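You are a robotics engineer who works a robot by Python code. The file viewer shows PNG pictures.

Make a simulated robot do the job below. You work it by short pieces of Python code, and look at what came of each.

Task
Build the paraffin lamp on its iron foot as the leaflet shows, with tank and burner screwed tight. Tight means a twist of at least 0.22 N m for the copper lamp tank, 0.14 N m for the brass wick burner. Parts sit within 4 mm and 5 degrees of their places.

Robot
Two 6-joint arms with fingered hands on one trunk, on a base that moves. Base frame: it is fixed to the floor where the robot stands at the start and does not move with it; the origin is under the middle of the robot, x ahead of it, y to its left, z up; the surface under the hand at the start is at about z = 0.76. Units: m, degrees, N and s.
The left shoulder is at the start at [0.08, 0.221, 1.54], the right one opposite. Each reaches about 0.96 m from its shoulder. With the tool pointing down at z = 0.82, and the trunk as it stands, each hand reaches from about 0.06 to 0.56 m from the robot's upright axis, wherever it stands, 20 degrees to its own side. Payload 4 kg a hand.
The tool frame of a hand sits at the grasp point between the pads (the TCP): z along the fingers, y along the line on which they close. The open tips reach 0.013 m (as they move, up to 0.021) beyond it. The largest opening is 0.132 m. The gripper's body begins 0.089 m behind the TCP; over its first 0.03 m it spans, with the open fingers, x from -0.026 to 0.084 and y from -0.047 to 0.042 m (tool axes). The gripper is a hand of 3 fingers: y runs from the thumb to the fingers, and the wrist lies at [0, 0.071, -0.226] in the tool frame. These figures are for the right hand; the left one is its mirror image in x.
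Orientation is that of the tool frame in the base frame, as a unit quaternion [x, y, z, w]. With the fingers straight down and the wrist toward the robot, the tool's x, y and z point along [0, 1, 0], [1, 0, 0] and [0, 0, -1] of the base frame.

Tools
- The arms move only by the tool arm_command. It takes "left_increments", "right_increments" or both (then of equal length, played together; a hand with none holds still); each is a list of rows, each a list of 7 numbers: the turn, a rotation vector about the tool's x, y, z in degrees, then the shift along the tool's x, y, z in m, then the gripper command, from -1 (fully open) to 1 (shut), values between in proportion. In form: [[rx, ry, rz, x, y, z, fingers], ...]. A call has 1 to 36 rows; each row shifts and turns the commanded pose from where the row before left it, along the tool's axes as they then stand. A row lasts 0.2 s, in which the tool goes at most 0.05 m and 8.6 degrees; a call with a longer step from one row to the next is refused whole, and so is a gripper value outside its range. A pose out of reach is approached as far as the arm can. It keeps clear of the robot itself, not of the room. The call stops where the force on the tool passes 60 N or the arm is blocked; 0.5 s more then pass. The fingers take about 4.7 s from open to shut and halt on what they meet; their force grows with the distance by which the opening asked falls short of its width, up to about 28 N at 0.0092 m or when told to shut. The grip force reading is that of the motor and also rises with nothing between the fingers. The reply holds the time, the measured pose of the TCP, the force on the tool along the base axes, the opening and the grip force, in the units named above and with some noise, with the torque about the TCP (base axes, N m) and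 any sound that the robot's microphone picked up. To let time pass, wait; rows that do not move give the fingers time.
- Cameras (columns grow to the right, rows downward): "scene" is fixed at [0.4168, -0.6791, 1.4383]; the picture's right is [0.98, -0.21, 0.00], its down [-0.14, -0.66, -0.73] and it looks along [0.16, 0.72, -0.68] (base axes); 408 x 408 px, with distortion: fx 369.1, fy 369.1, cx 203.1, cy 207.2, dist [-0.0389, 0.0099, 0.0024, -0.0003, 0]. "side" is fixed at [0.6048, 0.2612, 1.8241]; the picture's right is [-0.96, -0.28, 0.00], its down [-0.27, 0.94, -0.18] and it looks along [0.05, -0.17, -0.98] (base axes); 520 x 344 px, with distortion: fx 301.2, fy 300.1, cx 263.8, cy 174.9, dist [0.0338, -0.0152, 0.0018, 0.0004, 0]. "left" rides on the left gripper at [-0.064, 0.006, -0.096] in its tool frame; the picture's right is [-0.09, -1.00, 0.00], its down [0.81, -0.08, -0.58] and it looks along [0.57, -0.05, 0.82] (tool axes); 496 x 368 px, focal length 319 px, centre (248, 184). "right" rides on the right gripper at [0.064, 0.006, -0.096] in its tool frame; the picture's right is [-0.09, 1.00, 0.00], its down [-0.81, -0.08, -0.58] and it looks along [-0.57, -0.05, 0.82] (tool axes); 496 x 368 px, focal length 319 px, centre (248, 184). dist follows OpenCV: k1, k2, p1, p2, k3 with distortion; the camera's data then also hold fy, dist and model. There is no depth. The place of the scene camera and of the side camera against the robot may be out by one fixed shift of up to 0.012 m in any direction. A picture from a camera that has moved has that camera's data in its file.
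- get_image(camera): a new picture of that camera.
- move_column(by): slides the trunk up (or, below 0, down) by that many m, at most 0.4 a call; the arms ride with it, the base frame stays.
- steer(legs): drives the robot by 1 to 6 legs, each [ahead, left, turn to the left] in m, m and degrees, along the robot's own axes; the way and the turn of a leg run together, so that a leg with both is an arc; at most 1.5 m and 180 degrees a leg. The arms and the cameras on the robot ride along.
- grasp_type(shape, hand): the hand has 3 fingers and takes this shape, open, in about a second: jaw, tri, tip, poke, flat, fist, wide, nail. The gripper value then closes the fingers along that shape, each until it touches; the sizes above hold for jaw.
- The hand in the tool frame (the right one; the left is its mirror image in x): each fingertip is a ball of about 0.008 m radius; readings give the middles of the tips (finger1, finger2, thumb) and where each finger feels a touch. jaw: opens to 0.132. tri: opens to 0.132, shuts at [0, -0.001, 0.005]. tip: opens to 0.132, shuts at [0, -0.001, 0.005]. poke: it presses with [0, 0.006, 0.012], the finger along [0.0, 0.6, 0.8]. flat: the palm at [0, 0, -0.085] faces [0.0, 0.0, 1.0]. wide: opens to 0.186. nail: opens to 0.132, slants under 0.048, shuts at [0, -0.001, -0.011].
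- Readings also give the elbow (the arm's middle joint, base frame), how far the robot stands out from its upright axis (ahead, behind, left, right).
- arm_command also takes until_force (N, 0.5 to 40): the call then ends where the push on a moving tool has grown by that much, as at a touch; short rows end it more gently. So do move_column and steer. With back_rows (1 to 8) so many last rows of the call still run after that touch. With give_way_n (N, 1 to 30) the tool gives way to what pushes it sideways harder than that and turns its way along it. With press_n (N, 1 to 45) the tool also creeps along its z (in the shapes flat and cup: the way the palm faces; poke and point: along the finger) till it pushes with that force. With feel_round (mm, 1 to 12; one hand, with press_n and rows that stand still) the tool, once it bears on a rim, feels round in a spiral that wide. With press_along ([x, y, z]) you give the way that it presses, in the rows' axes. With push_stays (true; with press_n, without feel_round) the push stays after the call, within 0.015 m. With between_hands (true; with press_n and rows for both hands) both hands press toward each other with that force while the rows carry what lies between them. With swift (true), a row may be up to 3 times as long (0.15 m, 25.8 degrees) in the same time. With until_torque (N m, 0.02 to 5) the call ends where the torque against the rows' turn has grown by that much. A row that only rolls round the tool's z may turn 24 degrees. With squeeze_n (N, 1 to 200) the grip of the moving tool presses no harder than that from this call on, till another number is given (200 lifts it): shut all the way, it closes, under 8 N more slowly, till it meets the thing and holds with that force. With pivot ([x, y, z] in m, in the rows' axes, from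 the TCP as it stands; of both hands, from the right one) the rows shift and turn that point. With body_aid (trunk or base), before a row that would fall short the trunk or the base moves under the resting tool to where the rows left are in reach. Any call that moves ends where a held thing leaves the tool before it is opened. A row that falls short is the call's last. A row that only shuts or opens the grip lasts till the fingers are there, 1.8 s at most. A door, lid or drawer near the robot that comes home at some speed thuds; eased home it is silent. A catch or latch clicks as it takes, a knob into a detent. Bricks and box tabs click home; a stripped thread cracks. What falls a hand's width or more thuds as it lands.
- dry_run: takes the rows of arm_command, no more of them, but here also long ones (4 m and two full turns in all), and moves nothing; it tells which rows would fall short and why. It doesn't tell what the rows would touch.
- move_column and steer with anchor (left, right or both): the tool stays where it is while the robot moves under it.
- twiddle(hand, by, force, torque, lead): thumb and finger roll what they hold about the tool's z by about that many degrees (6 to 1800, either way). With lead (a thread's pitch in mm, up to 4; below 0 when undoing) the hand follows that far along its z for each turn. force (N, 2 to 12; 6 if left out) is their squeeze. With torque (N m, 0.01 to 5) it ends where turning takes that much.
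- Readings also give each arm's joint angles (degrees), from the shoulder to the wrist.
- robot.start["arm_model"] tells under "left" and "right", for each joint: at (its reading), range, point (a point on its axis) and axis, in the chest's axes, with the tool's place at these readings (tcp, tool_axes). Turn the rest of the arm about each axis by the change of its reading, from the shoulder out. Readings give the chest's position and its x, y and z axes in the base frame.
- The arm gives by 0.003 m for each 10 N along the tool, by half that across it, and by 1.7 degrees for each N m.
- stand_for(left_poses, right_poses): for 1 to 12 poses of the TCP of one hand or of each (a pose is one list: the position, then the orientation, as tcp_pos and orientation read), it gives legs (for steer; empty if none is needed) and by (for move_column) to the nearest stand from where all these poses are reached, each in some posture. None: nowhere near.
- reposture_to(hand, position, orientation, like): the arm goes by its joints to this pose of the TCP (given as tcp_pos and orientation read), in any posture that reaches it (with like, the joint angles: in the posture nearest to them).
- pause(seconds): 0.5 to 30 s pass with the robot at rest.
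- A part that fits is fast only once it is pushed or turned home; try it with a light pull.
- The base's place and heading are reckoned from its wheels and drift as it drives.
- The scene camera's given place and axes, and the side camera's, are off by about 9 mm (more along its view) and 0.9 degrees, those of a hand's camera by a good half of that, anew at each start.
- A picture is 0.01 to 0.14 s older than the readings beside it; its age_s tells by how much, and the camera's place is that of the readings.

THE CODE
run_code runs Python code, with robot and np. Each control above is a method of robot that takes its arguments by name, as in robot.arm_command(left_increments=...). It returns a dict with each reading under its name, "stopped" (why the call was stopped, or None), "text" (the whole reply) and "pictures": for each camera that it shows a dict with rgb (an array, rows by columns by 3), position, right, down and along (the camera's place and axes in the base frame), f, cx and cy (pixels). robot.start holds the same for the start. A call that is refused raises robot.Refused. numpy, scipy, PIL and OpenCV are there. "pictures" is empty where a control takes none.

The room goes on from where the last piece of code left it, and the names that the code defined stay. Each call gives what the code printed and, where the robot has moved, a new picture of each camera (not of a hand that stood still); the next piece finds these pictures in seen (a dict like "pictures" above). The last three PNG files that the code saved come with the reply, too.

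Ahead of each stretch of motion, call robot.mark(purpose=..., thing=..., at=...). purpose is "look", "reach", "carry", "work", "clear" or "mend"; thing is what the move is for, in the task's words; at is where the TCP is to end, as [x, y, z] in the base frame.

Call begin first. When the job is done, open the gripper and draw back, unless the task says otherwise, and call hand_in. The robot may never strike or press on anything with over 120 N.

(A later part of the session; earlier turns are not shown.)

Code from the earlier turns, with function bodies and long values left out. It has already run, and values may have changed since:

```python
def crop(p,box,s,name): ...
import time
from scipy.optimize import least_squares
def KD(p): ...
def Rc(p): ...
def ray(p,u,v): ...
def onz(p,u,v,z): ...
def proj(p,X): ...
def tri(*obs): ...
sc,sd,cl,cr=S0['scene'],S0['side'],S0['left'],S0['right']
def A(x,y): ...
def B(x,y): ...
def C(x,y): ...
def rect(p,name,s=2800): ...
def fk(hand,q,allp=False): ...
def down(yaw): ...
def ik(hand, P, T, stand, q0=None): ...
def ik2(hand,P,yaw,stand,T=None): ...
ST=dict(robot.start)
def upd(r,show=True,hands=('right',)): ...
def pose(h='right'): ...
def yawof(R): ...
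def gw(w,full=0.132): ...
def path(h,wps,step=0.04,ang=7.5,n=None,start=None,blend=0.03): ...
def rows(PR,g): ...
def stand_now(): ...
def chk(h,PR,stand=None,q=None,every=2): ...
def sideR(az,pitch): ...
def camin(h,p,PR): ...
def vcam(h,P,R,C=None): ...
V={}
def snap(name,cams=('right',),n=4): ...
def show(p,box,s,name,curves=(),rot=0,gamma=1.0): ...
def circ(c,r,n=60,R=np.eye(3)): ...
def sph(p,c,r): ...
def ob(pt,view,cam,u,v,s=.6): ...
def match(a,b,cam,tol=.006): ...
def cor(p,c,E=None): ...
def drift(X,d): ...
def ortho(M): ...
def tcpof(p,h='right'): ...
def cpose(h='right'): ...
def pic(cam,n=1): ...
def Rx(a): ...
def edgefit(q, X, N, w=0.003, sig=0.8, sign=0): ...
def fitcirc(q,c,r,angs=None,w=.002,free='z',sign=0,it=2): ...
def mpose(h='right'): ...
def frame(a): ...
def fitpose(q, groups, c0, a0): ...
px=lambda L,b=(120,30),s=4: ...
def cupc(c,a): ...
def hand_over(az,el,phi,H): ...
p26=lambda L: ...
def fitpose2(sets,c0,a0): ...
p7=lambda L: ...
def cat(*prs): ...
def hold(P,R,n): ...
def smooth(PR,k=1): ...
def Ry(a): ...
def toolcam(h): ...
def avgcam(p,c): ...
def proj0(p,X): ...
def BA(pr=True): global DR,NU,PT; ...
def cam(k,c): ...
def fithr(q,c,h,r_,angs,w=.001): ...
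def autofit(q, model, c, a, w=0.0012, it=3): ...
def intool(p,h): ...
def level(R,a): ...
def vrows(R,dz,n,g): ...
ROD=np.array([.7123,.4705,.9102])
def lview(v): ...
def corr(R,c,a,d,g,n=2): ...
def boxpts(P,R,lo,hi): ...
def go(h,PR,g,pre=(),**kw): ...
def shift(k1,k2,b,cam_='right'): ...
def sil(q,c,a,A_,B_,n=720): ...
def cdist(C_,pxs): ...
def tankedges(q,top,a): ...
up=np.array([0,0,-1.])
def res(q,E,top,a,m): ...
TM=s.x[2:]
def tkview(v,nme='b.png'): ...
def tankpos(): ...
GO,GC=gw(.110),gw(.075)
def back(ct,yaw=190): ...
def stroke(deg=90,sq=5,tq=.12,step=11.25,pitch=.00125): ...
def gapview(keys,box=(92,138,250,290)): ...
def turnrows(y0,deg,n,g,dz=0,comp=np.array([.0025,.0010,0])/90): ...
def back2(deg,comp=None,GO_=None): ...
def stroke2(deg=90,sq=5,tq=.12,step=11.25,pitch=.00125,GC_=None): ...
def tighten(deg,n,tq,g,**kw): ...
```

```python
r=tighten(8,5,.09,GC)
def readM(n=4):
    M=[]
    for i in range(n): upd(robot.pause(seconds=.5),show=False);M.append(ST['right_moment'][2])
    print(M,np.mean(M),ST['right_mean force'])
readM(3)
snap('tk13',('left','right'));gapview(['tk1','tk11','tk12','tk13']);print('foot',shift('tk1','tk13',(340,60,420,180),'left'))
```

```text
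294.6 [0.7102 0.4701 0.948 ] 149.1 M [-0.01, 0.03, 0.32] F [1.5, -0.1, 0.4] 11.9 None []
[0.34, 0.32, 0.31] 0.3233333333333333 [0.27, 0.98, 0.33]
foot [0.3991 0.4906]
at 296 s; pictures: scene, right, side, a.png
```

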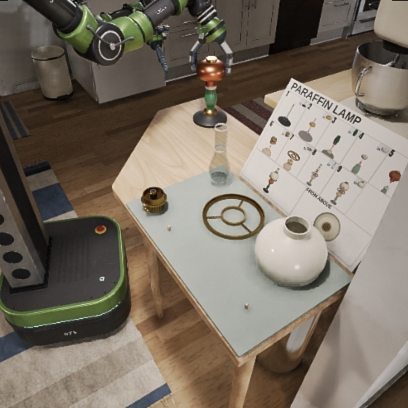

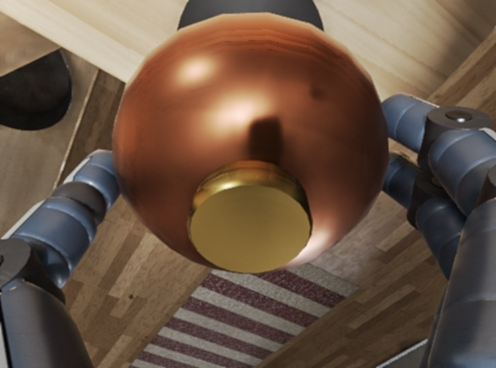

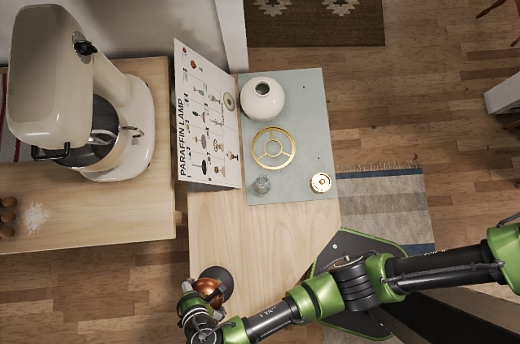

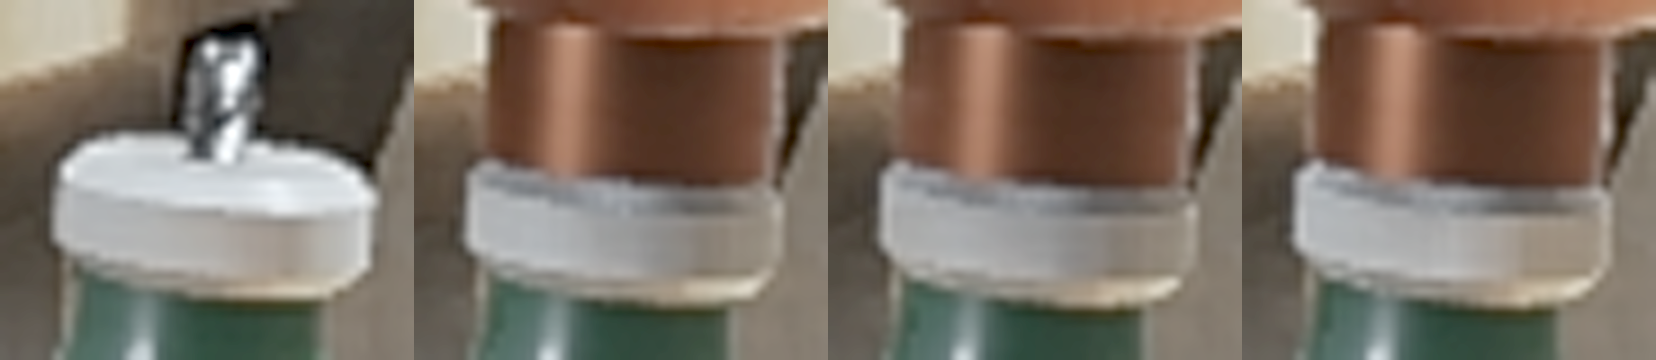

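```python
robot.mark(purpose='clear',thing='copper lamp tank',at=[.71,.47,1.02])
upd(robot.arm_command(right_increments=[[0,0,-1,0,0,0,gw(.118)],[0,0,0,0,0,0,gw(.118)]]))
ct=tankpos();P,R=mpose();print('tank centre',P+R@ct)
robot.mark(purpose='reach',thing='brass wick burner',at=[.461,.049,.82])
pr=smooth(path('right',[(P+[0,0,.085],down(149)),([.53,.25,1.0],down(142)),([.461,.049,.875],down(135))],start=(P,R),step=.038),1)
rw=rows(pr,gw(.075))
for x in rw[:4]: x[6]=gw(.118)
d=robot.dry_run(right_increments=rw)['text'];print(d);assert 'short' not in d
r=upd(robot.arm_command(right_increments=rw))
v=snap('bu1',('right','left','scene'));q=cam('bu1','right');b=PT['burner top']
show(q,(140,10,360,220),5,'a.png',[circ([*b[:2],z],r_) for z,r_ in[(.82,.027),(.805,.033)]],gamma=.6)
show(cam('tk4','scene'),(132,178,178,224),22,'b.png',[circ([*b[:2],z],r_) for z,r_ in[(.82,.027),(.805,.033),(.768,.022)]],gamma=.6)
show(lview(v),(160,50,430,190),4.5,'c.png',[circ([*ROD[:2],z],.0175) for z in(.8945,.981)],rot=-1,gamma=.8)
```

```text
stopped: None clock 297.1
right [0.7113 0.47   0.9479] yaw 149.4 z [ 0.005 -0.004 -1.   ] F [-0.2, -0.2, -0.3] M [-0.01, 0.0, -0.02] w 0.1151 gf 0.1
  tips [[0.0116, 0.0647, 0.0057], [-0.0126, 0.0664, 0.0051], [0.0001, -0.0676, 0.0039]] q [-36.7, 36.0, 0.0, 71.4, -36.6, -88.7, -118.0]
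  extra {"right joints allow a turn about the tool's z of": [70.0, -50.0]}
tank centre [0.7126 0.4712 0.944 ]
every row is in reach
right fingertips at the last pose, as now bent (base frame): [[0.405, 0.087, 0.869], [0.421, 0.105, 0.87], [0.507, 0.001, 0.871]]
stopped: None clock 301.7
right [0.4571 0.0495 0.8752] yaw 134.8 z [-0.004  0.    -1.   ] F [-0.4, 0.5, -0.9] M [-0.01, -0.02, -0.01] w 0.0744 gf 0.2
  tips [[0.0111, 0.0454, 0.0048], [-0.012, 0.0455, 0.0049], [-0.0007, -0.0467, 0.0042]] q [12.7, -20.4, 0.0, 128.8, -20.6, -74.0, -147.9]
  extra {"right joints allow a turn about the tool's z of": [60.0, -20.0]}
at 302 s; pictures: scene, right, side, a.png, b.png, c.png
```

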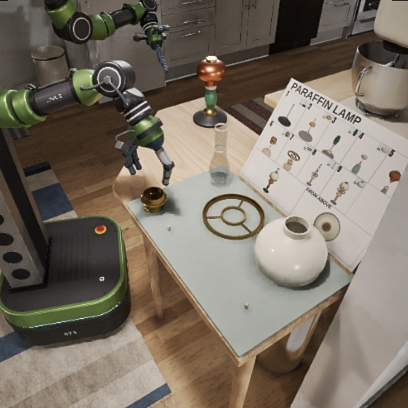

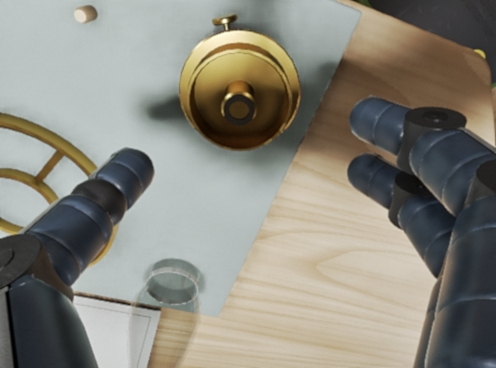

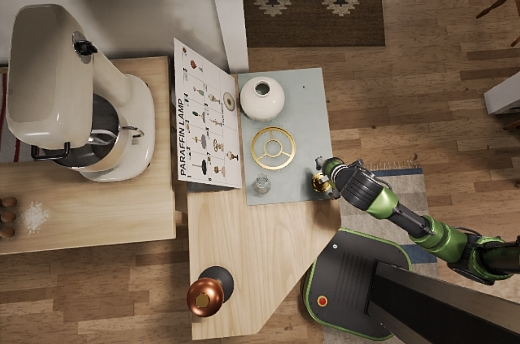

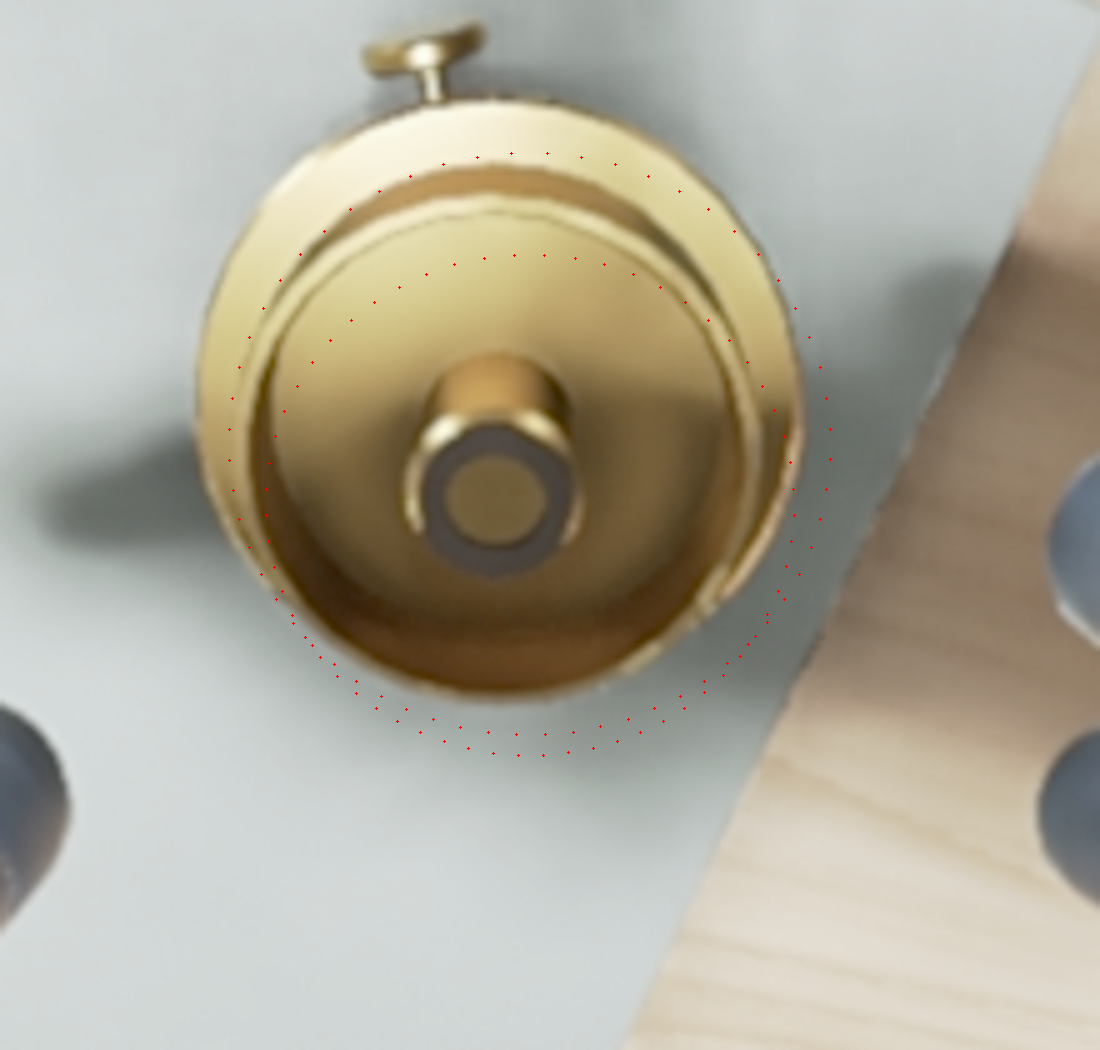

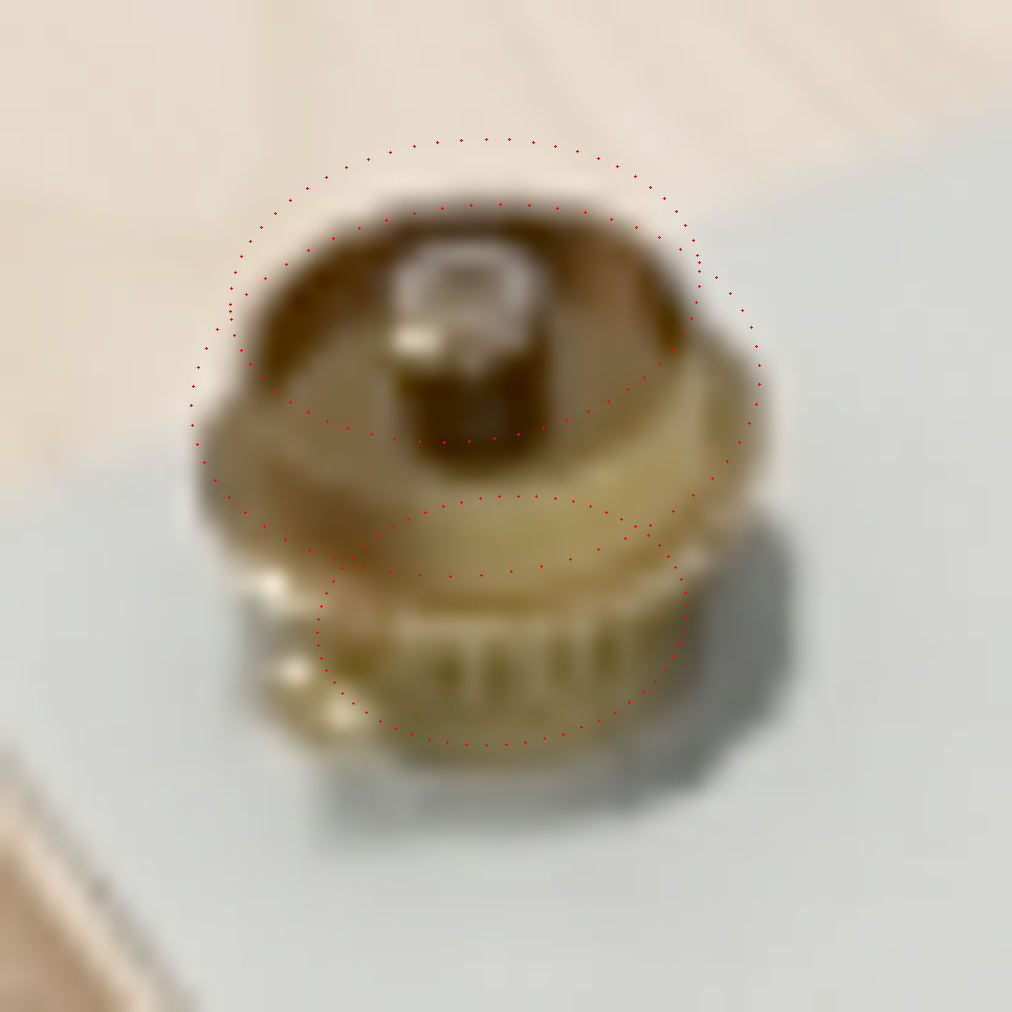

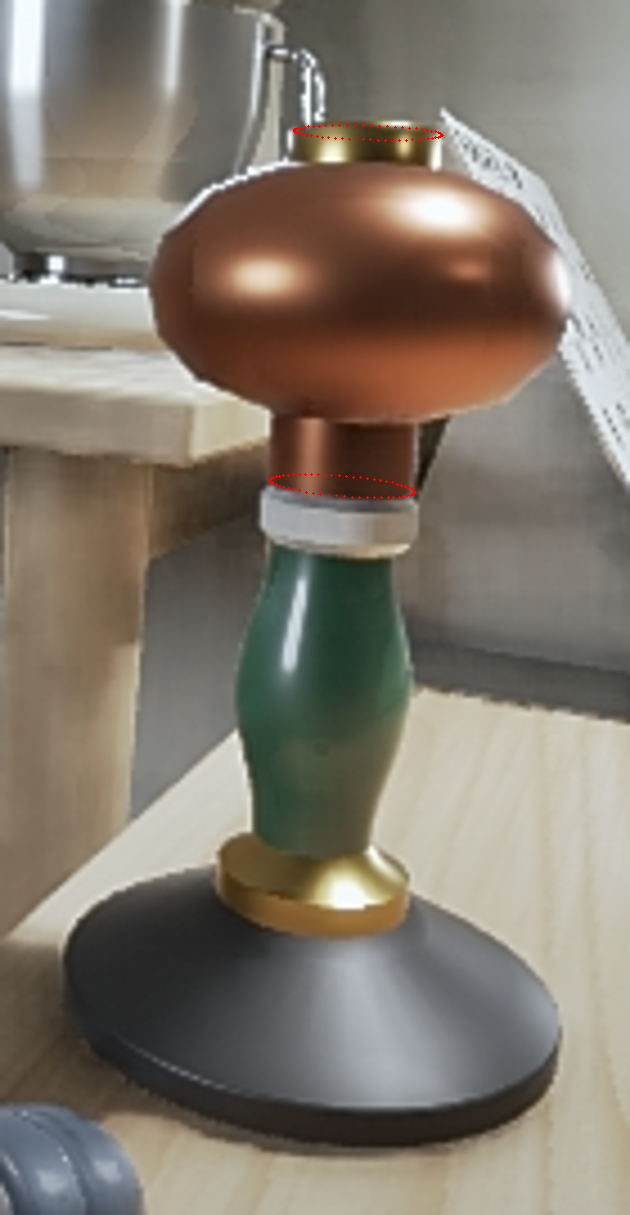

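```python
q=cam('bu1','right');dr=onz(q,361.5,12,.7678)-PT['mat c2'];print(dr)
qq=dict(q);qq['position']=q['position']-[*dr[:2],0]
W,e=tri((qq,140+495/5,10+499/5),(cam('tk4','scene'),132+467/22,178+285/22),(cor(sd,'side'),130+768/4,726/4));print(W,e)
bc=onz(q,140+495/5,10+499/5,W[2]);print(bc)
def hr(q,c,pxs):
    return least_squares(lambda x:[np.linalg.norm(onz(q,*p,x[0])[:2]-c[:2])-x[1] for p in pxs],[.81,.03],x_scale=.001,gtol=1e-15).x
p5=lambda L:np.array(L)/5+[140,10]
print('gal top',hr(q,bc,p5([(497,193),(497,702),(234,450),(761,450)])),'inner',hr(q,bc,p5([(497,212),(497,690),(250,450),(744,450)])))
print('flange',hr(q,bc,p5([(497,99),(197,400),(803,410),(250,575),(750,575)])))
print([ (z,np.linalg.norm(onz(q,*p5([(497,165)])[0],z)[:2]-bc[:2])) for z in(.798,.801,.804)])
```

```text
[-0.0002 -0.0018 -0.    ]
[0.4608 0.0488 0.8203] [0.0017, 0.0009, 0.0011]
[0.4603 0.0453 0.8203]
gal top [0.8126 0.0276] inner [0.8129 0.0259]
flange [0.8012 0.0337]
[(0.798, np.float64(0.027185811218119766)), (0.801, np.float64(0.027764832118179497)), (0.804, np.float64(0.028343954936639406))]
at 302 s; pictures: none, as the robot has not moved
```

```python
P,R=mpose();Rg=down(135);tg=np.r_[bc[:2],.8135]-.0008*Rg[:,1];g=gw(.068)
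r=go('right',path('right',[(tg+[0,0,.02],Rg),(tg,Rg)],start=(P,R),step=.014),g)
v=snap('bu2');q=intool(v['right'],'right');P,R=mpose();print(P)
HB=.8127-.768
BM=[(HB,.0276,np.r_[np.arange(-60,61,8),np.arange(120,241,8)]),(.8010-.768,.0337,np.arange(-60,61,8))]
c0=fitcirc(q,[0,.001,P[2]-.8127],.0276,angs=np.r_[np.arange(-60,61,8),np.arange(120,241,8)],free='z',w=.001,it=3);print(c0)
show(q,(130,30,380,250),4.5,'a.png',[circ(c0[0]+[0,0,HB-h],r_) for h,r_,_ in BM]+[sph(q,np.array(t_),.008) for t_ in ST['right_fingertips']],gamma=.6)
```

```text
stopped: None clock 303.4
right [0.4628 0.045  0.8143] yaw 135.2 z [ 0.     0.004 -1.   ] F [0.0, -0.8, 0.4] M [0.02, -0.01, 0.01] w 0.0679 gf 0.0
  tips [[0.0122, 0.0415, 0.0046], [-0.0119, 0.0419, 0.0046], [0.0, -0.0432, 0.0041]] q [14.0, -20.7, 0.0, 118.6, -20.8, -63.4, -145.5]
  extra {"right joints allow a turn about the tool's z of": [80.0, -20.0]}
[0.4633 0.0451 0.8134]
(array([0.0003, 0.0027, 0.001 ]), 0.0276, 6e-05)
at 303 s; pictures: scene, right, side, a.png
```

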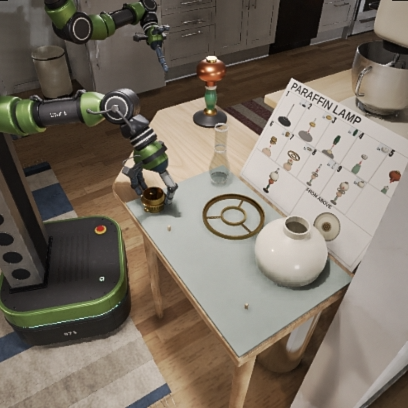

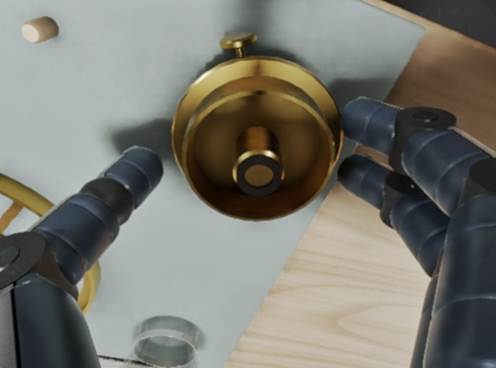

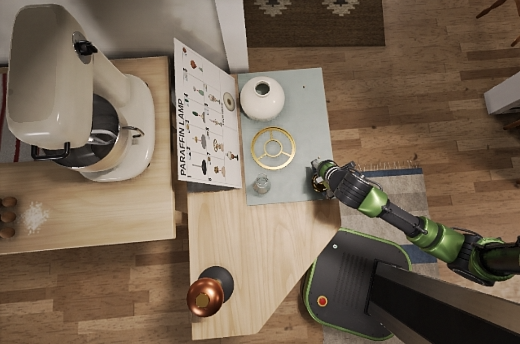

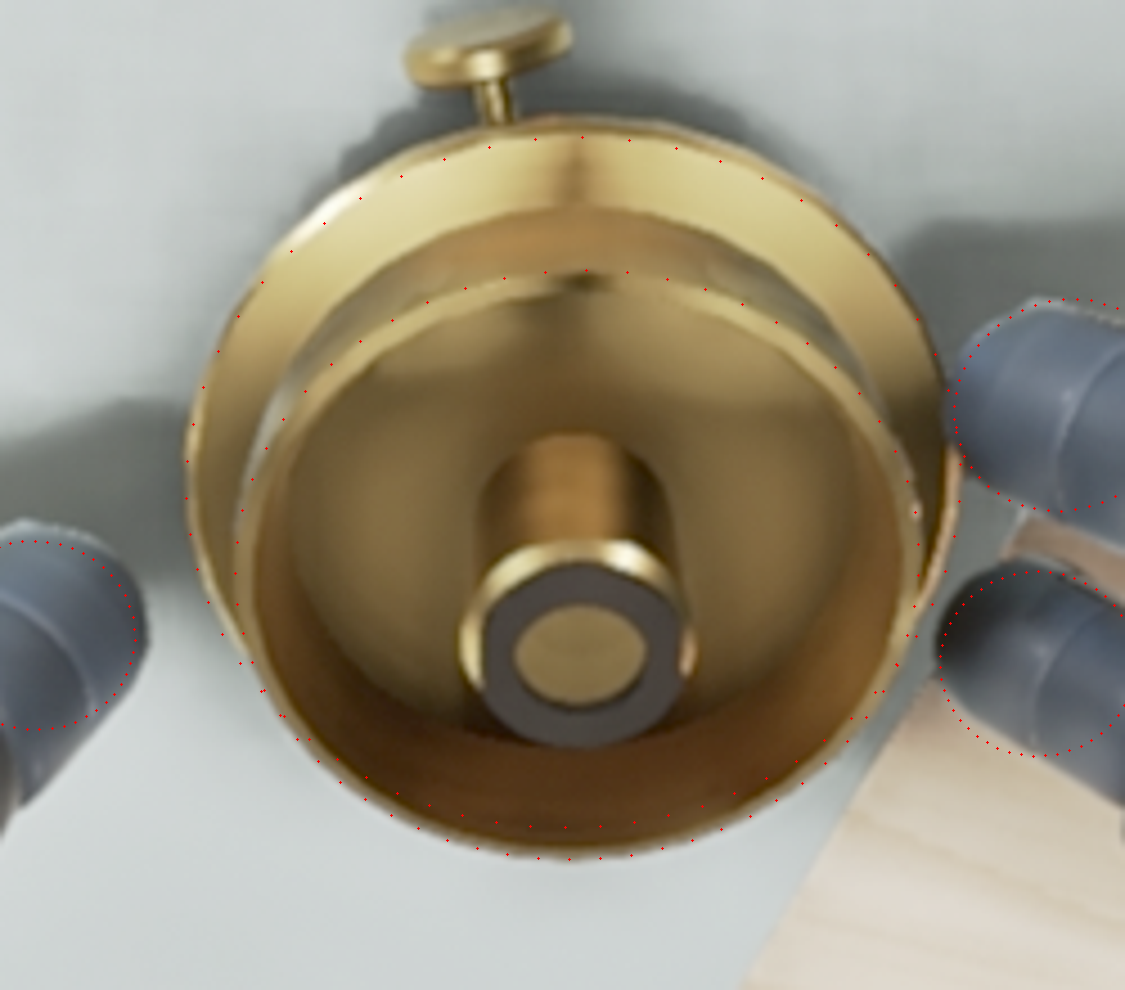

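```python
GB=gw(.036)
print(fithr(q,c0[0],.0117,.0337,np.arange(-100,101,8),w=.0008))
r=upd(robot.arm_command(right_increments=[[0,0,0,.0003,.0018,.0007,g],[0,0,0,0,0,0,g],[0,0,0,0,0,0,GB],[0,0,0,0,0,0,GB]],squeeze_n=16));time.sleep(.6)
v=snap('bu3');q=intool(v['right'],'right')
BM=[(HB,.0276,np.r_[np.arange(-55,56,5),np.arange(125,236,5)])]
for k in['bu2','bu3']: print(autofit(intool(V[k]['right'],'right'),BM,c0[0]+[0,-.002*(k=='bu3'),HB],up,w=.0008,it=4))
show(q,(130,30,380,250),4.5,'a.png',gamma=.6)
if ST['right_grip_force']>13:
    robot.mark(purpose='carry',thing='brass wick burner',at=[.7125,.471,1.02])
    r=upd(robot.arm_command(right_increments=vrows(mpose()[1],.007,4,GB)));time.sleep(1)
    v=snap('bu4');q=intool(v['right'],'right');cB,aB,e=autofit(q,BM,c0[0]+[0,-.002,HB],up,w=.0008,it=4);print(cB,aB,e)
    show(q,(130,30,380,250),4.5,'b.png',[circ(cB+HB*aB,.0276,60,frame(aB))],gamma=.6)
```

```text
[0.0122 0.0338]
stopped: None clock 305.3
right [0.4617 0.0455 0.8135] yaw 135.3 z [ 0.001  0.007 -1.   ] F [-0.7, -0.6, 3.0] M [0.07, 0.08, -0.01] w 0.0502 gf 13.4
  tips [[0.0119, 0.0344, 0.0054], [-0.0118, 0.0341, 0.0043], [0.0005, -0.0331, 0.0044]] q [13.8, -20.9, 0.0, 118.8, -20.8, -63.5, -145.3]
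  extra {'left_mean force': [-0.13, 0.04, -0.07], 'right_mean force': [-0.1, -0.16, 1.94], 'right_touch': [[0.0083, 0.0331, 0.0134], [-0.0073, 0.0332, 0.0131], [-0.0012, -0.0276, 0.0067]], "right joints allow a turn about the tool's z of": [80.0, -20.0]}
(array([0.0007, 0.0028, 0.0455]), array([-0.0065,  0.0002, -1.    ]), 5.111436820690561e-05)
(array([0.0009, 0.0003, 0.0453]), array([-0.0129,  0.0099, -0.9999]), 5.134263909221601e-05)
stopped: None clock 306.6
right [0.461  0.0469 0.8404] yaw 135.2 z [ 0.003  0.003 -1.   ] F [-0.4, -0.3, -0.3] M [-0.03, 0.02, 0.01] w 0.0502 gf 16.2
  tips [[0.0119, 0.0344, 0.0054], [-0.0118, 0.0341, 0.0043], [0.0001, -0.0334, 0.0032]] q [13.8, -20.8, 0.0, 123.2, -20.2, -67.5, -146.9]
  extra {'right_touch': [[0.0078, 0.0342, 0.0125], [-0.008, 0.033, 0.0131], [-0.0012, -0.0281, 0.005]], "right joints allow a turn about the tool's z of": [70.0, -20.0]}
[0.0008 0.0001 0.0453] [-0.0131  0.0198 -0.9997] 5.893343500937287e-05
at 307 s; pictures: scene, right, side, a.png, b.png
```

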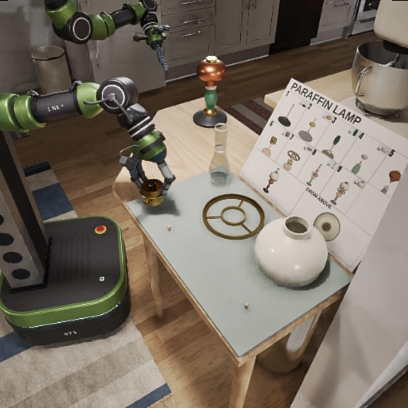

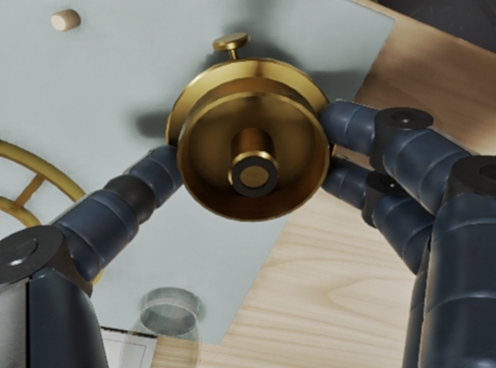

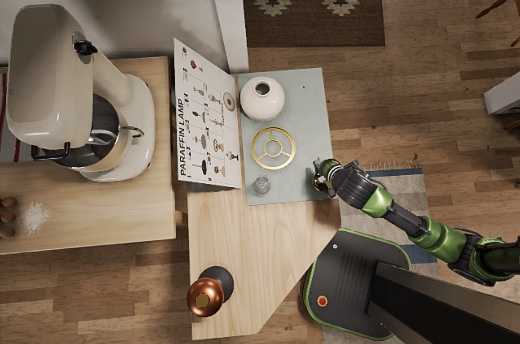

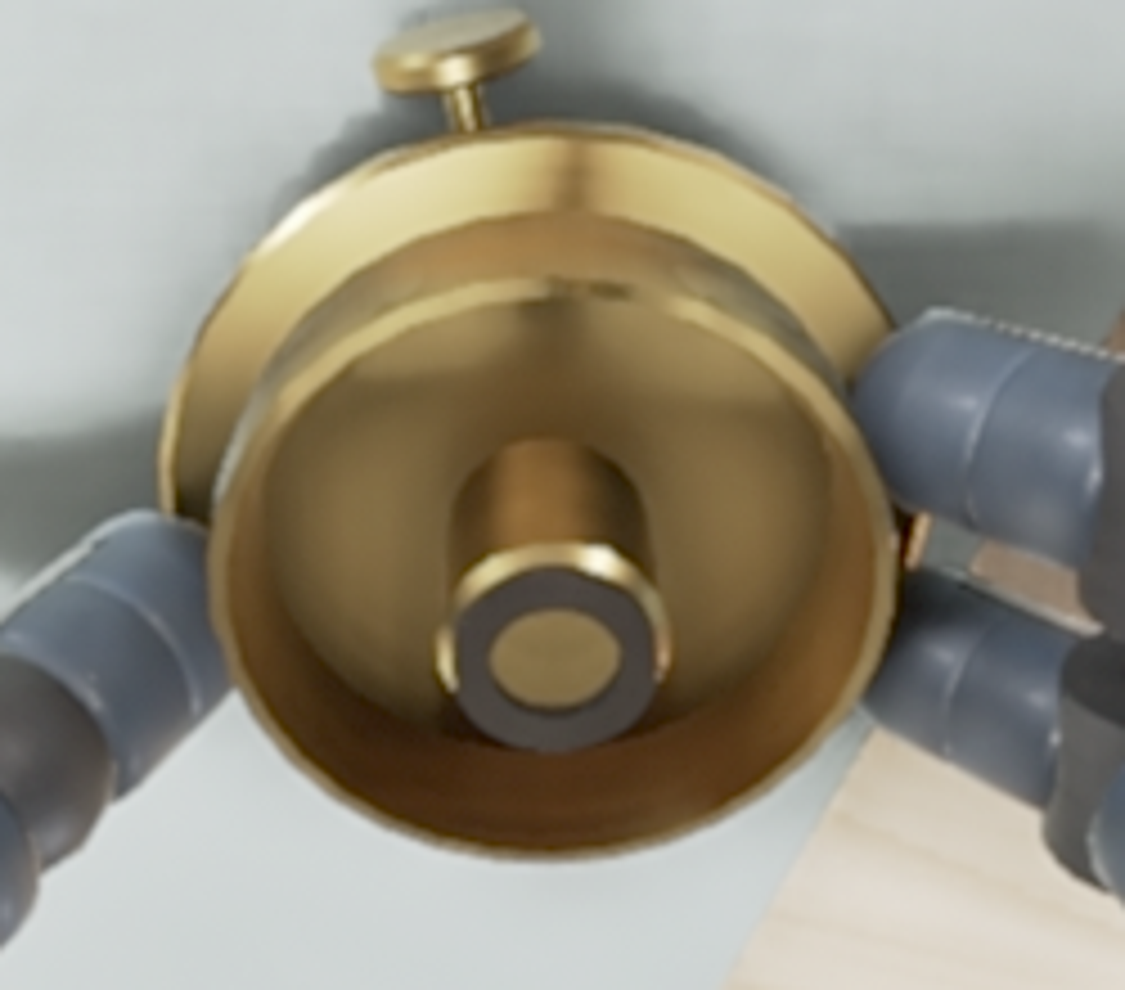

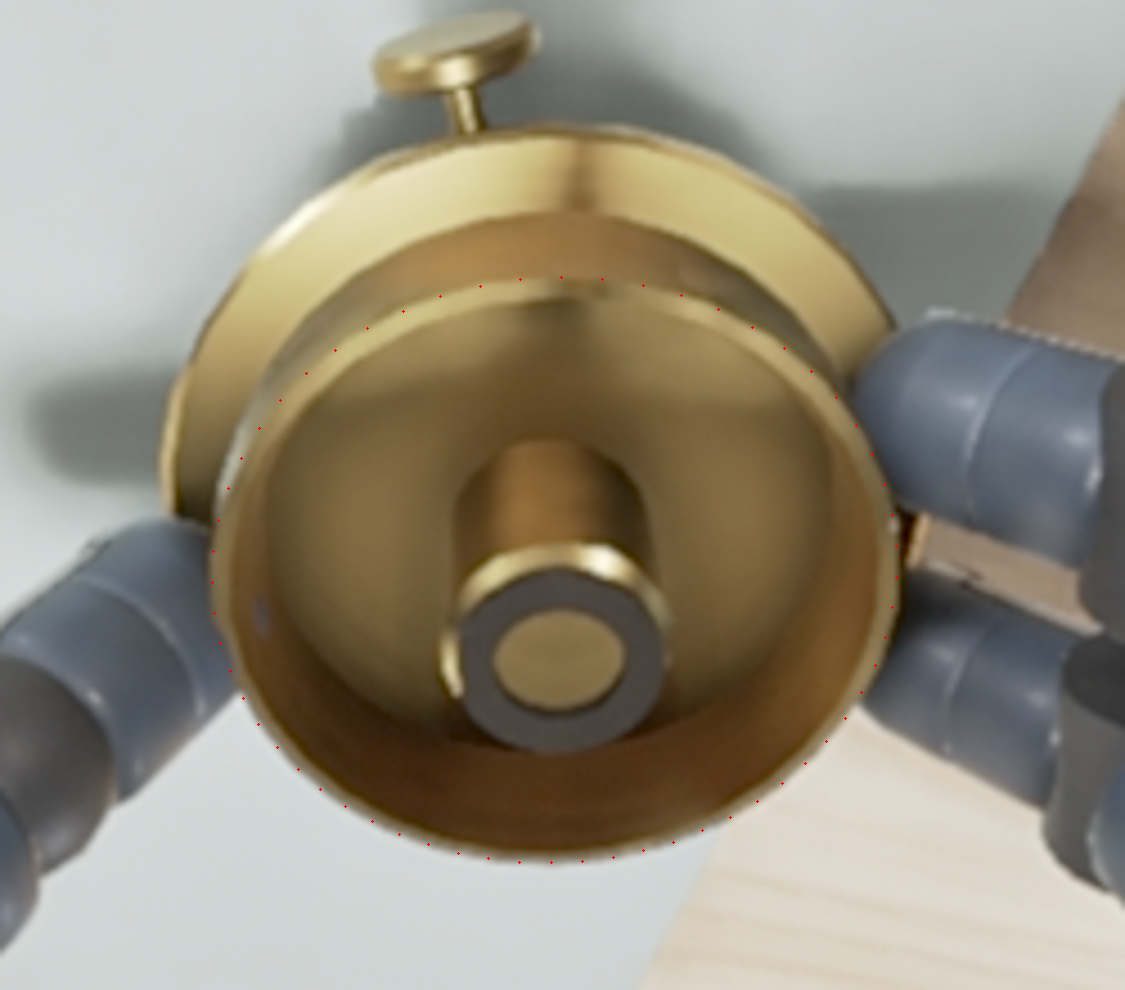

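```python
for i in range(2):
    upd(robot.pause(seconds=1.5),show=False);v=snap('bu4_%d'%i)
    print(shift('bu4','bu4_%d'%i,(225,150,285,200)),autofit(intool(v['right'],'right'),BM,cB,aB,w=.0008)[:2],ST['right_fingertips'],ST['right_touch'],ST['right_grip_force'],ST['right_mean force'])
```

```text
[0.0056 0.006 ] (array([0.0009, 0.0001, 0.0452]), array([-0.0146,  0.0203, -0.9997])) [[0.0119, 0.0344, 0.0054], [-0.0118, 0.0341, 0.0043], [0.0001, -0.0334, 0.0032]] [[0.0076, 0.0348, 0.0136], [-0.0082, 0.0337, 0.0121], [-0.0012, -0.0278, 0.0042]] 15.9 [-0.05, 0.13, -0.54]
[0.0024 0.0075] (array([0.0008, 0.0001, 0.0453]), array([-0.0125,  0.02  , -0.9997])) [[0.0119, 0.0344, 0.0054], [-0.0118, 0.0341, 0.0043], [0.0001, -0.0334, 0.0032]] [[0.0077, 0.034, 0.0134], [-0.0087, 0.0328, 0.0131], [-0.0006, -0.0281, 0.005]] 15.9 [-0.16, 0.12, -0.85]
at 310 s; pictures: scene, side
```

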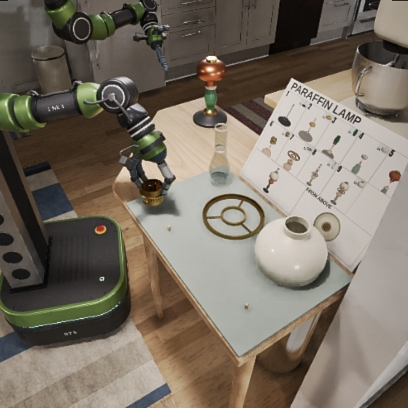

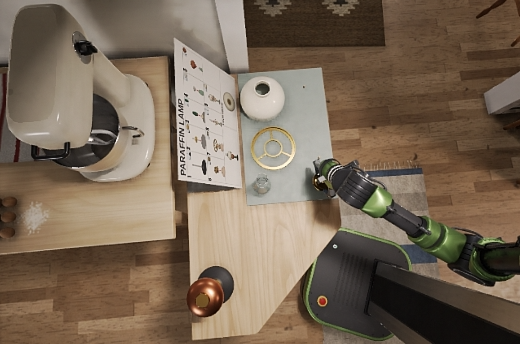

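```python
r=upd(robot.move_column(by=.055),show=False)
cB,aB=np.array([.0006,.0001,.0453]),np.array([-.009,.02,-1.]);aB/=np.linalg.norm(aB)
LAMP=np.array([.7128,.4712]);P,R=mpose();RT=level(down(192),aB);tg=np.r_[LAMP,.993]-RT@cB-[.003,0,0]
pr=smooth(path('right',[([.53,.22,1.02],down(160)),(tg+[-.02,-.03,.022],level(down(188),aB)),(tg,RT)],start=(P,R),step=.03),1)
r=go('right',pr,GB);time.sleep(1)
v=snap('bu5',('right','left','scene'));QL=cam('bu5','left');P,R=mpose();print(autofit(intool(v['right'],'right'),BM,cB,aB,w=.0008),P+R@cB,R@aB)
def buview(v):
    P,R=mpose();z=(P+R@cB)[2]
    show(lview(v),(165,55,305,165),9,'a.png',[circ([*LAMP,z_],r_) for z_,r_ in[(z,.024),(z+.0325,.0338),(.9795,.018),(.944,.05)]],rot=-1,gamma=.7)
buview(v)
def tankxy(k):
    q=cam(k,'right');c=np.r_[LAMP,.944];z=np.array([0,0,1.])
    X=sil(q,c,z,TM[0],TM[1],120);N=X-c;N/=np.linalg.norm(N,axis=1)[:,None];uv,st=edgefit(q,X,N,.004);ok=(uv[:,1]>3)&(uv[:,1]<85)
    s=least_squares(lambda x:cdist(proj0(q,sil(q,np.r_[x,.944],z,TM[0]+.0003,TM[1])),uv[ok]),LAMP,x_scale=.001,loss='cauchy',f_scale=.7)
    show(q,(120,0,400,200),4,'b.png',[sil(q,np.r_[s.x,.944],z,TM[0]+.0003,TM[1],100)],gamma=.7);return s.x,np.median(abs(s.fun))
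print(tankxy('bu5'))
```

```text
stopped: None clock 316.0
right [0.7093 0.4719 1.0377] yaw -167.8 z [-0.02   0.001 -1.   ] F [-0.4, 0.2, 0.4] M [0.02, -0.03, -0.01] w 0.0502 gf 15.6
  tips [[0.0119, 0.0344, 0.0054], [-0.0118, 0.0341, 0.0043], [0.0001, -0.0334, 0.0032]] q [-32.8, 32.2, 0.0, 84.3, -12.7, -78.9, -161.0]
  extra {'right_touch': [[0.0085, 0.0326, 0.0135], [-0.0083, 0.0333, 0.0131], [-0.0016, -0.0283, 0.0042]], "right joints allow a turn about the tool's z of": [90.0, -10.0]}
(array([0.0014, 0.0017, 0.0458]), array([-0.0242, -0.0141, -0.9996]), 8.430407917290293e-05) [0.708  0.4708 0.9931] [-0.0016  0.0039  1.    ]
(array([0.7122, 0.4721]), np.float64(0.41642720741342076))
at 316 s; pictures: scene, right, left, side, a.png, b.png
```

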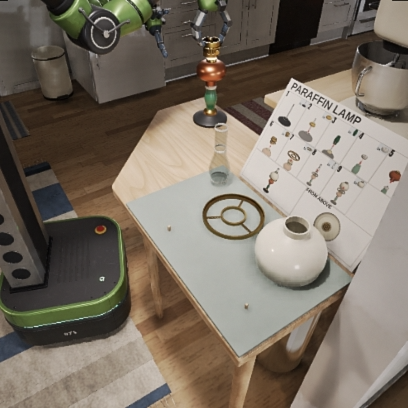

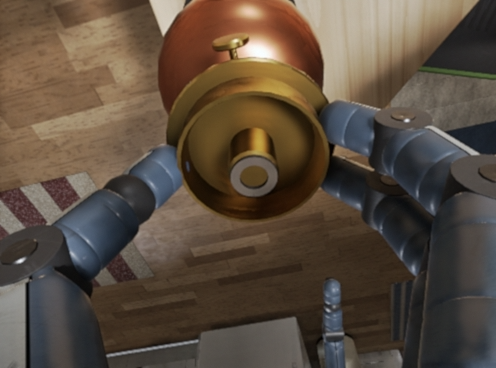

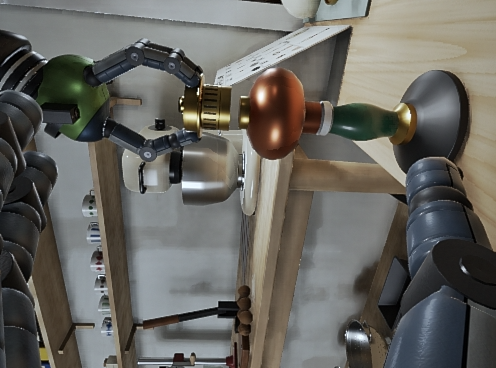

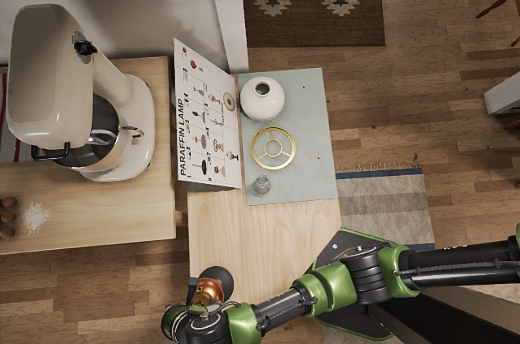

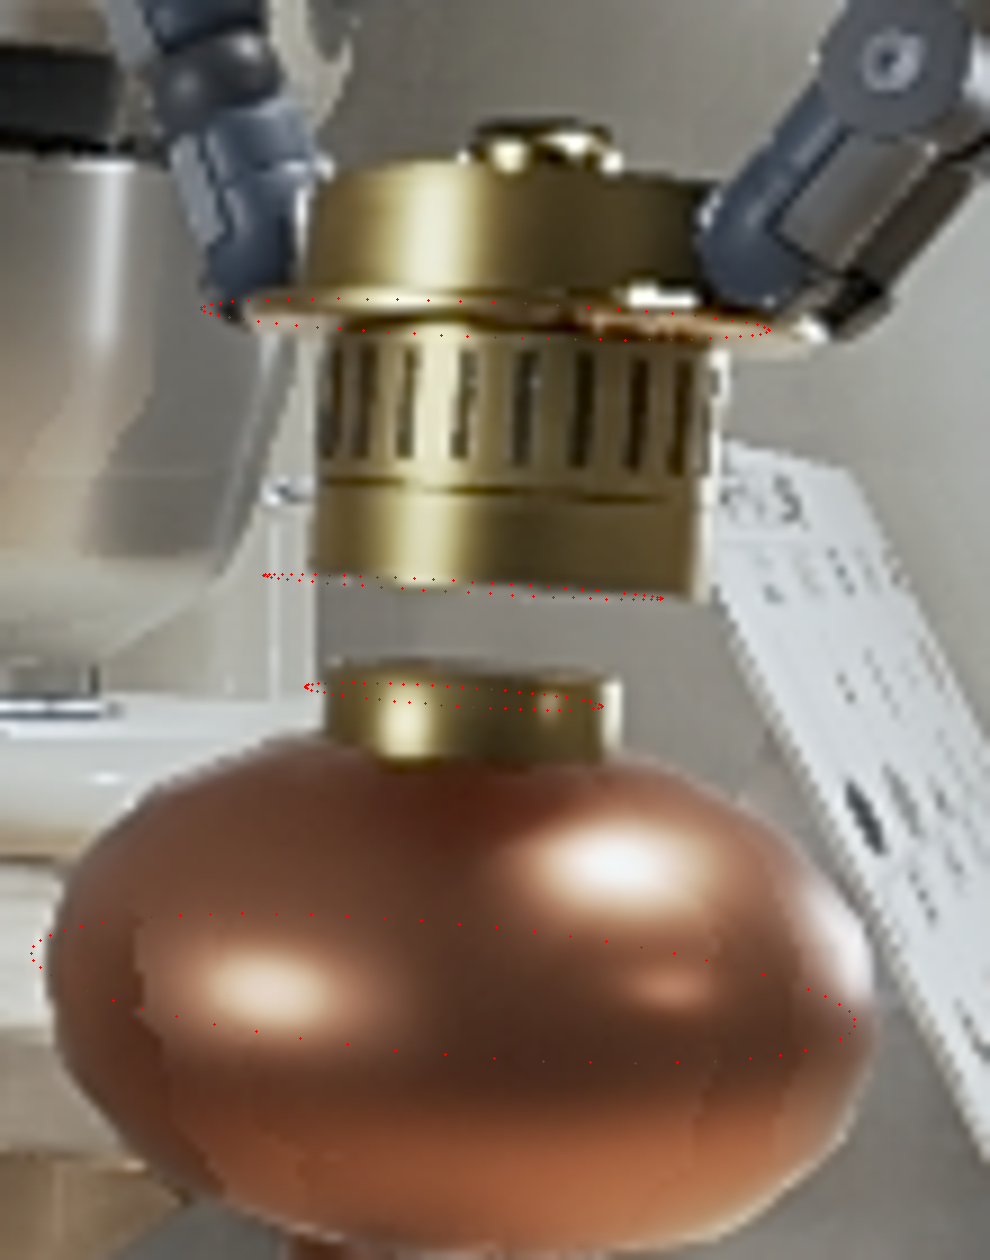

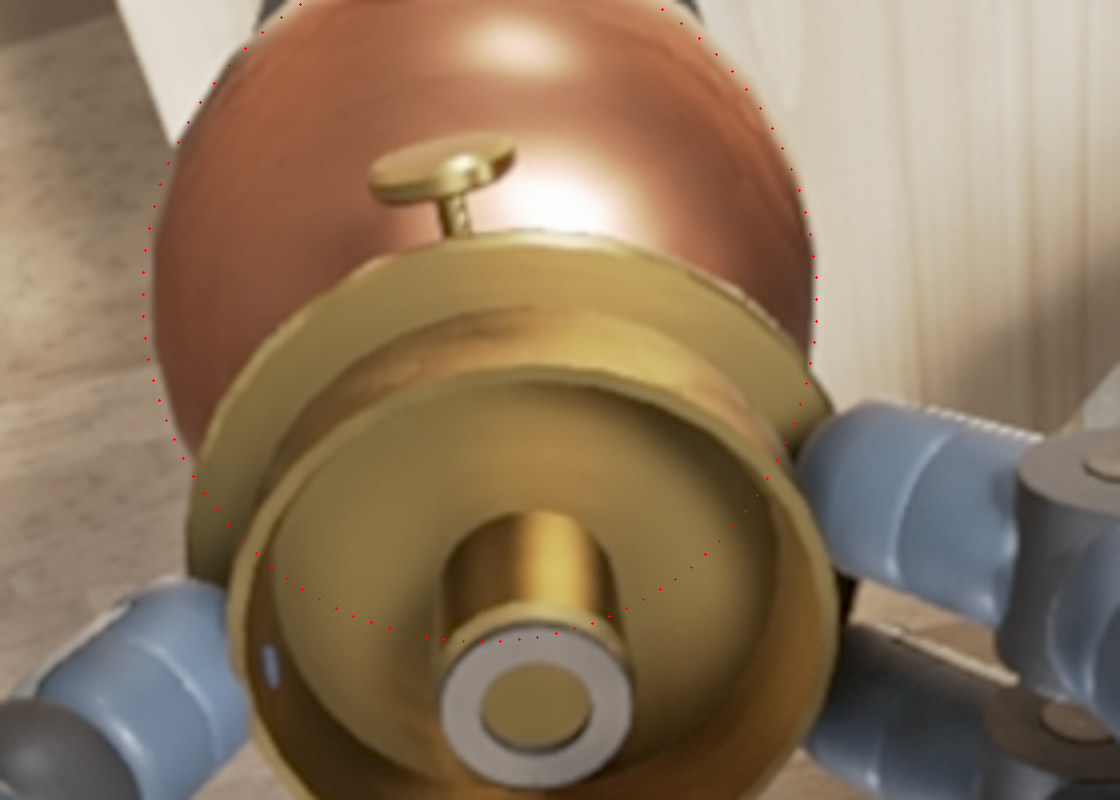

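```python
rw,RT=corr(R,cB,aB,[.0037,.001,-.007],GB,n=3)
r=upd(robot.arm_command(right_increments=rw+vrows(RT,-.001,14,GB),until_force=2.5))
v=snap('bu6',('right','left'));P,R=mpose();print(P+R@cB,R@aB,shift('bu5','bu6',(225,150,285,200)));buview(v)
```

```text
stopped: stopped in row 14 (right hand): the force on the tool changed by as much as was asked; the commanded pose now lies on the row's line, as far along as the tool got clock 319.3
right [0.7137 0.4719 1.0222] yaw -167.8 z [-0.023  0.003 -1.   ] F [0.2, -0.5, -3.4] M [-0.03, 0.11, 0.01] w 0.0494 gf 16.6
  tips [[0.0123, 0.0344, 0.0055], [-0.0119, 0.0331, 0.0055], [-0.0006, -0.0321, 0.0034]] q [-32.7, 32.1, 0.0, 81.8, -12.6, -76.5, -160.5]
  extra {'right_touch': [[0.0072, 0.0337, 0.014], [-0.0073, 0.0329, 0.0131], [-0.0001, -0.0265, 0.0044]], "right joints allow a turn about the tool's z of": [120.0, -10.0], 'stopped in row 14 (right hand)': "the force on the tool changed by as much as was asked; the commanded pose now lies on the row's line, as far along as the tool got"}
[0.7123 0.4714 0.9773] [0.0012 0.0024 1.    ] [ 1.0538 -0.4337]
at 319 s; pictures: scene, right, side, a.png
```

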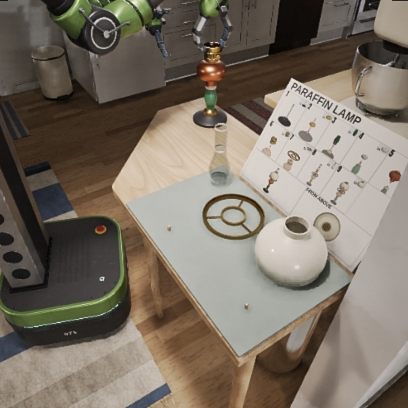

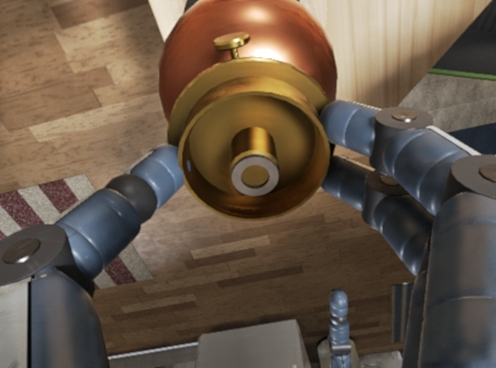

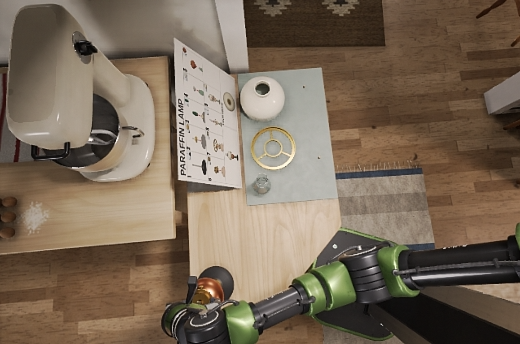

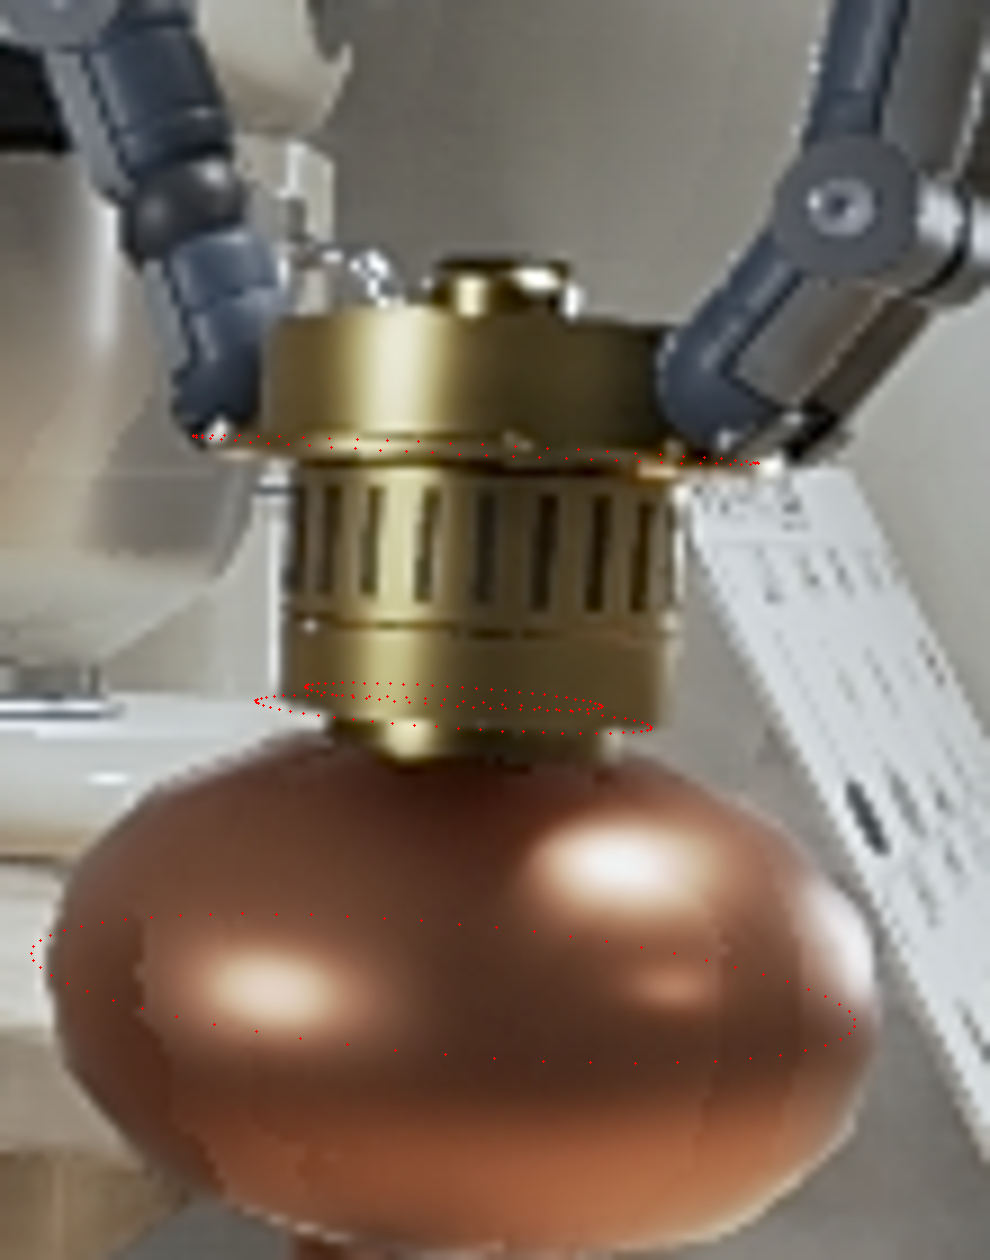

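```python
robot.mark(purpose='work',thing='brass wick burner',at=[.7125,.471,1.017])
turnrows.__defaults__=(0,np.array([-.0002,-.0012,0])/85)
r=upd(robot.arm_command(right_increments=turnrows(yawof(pose()[1]),85,10,GB,.001),until_torque=.10))
v=snap('bu7',('right','left'));P,R=mpose();buview(v)
def gal(v):
    q=intool(v['right'],'right');w=onz(q,255,177,-.007);c=fitcirc(q,w+[0,0,.0075],.0276,angs=np.r_[np.arange(-55,56,5),np.arange(125,236,5)],free='z',w=.001,it=4);return c
print(gal(v),shift('bu5','bu7',(235,158,275,196)))
```

```text
stopped: None clock 321.9
right [0.712  0.4706 1.0224] yaw 107.0 z [-0.024  0.013 -1.   ] F [2.2, -4.1, -0.9] M [0.25, 0.05, 0.04] w 0.0496 gf 16.1
  tips [[0.0123, 0.0344, 0.0055], [-0.0119, 0.0337, 0.0059], [-0.0003, -0.033, 0.0045]] q [-36.3, 47.4, 0.0, 54.4, -39.3, -111.4, -82.9]
  extra {'right_touch': [[0.0067, 0.0331, 0.0144], [-0.007, 0.033, 0.013], [-0.0008, -0.0274, 0.0037]], "right joints allow a turn about the tool's z of": [30.0, -90.0]}
(array([-0.0001,  0.0005,  0.0029]), 0.0276, 0.00015) [-0.9132 -0.609 ]
at 322 s; pictures: scene, right, side, a.png
```

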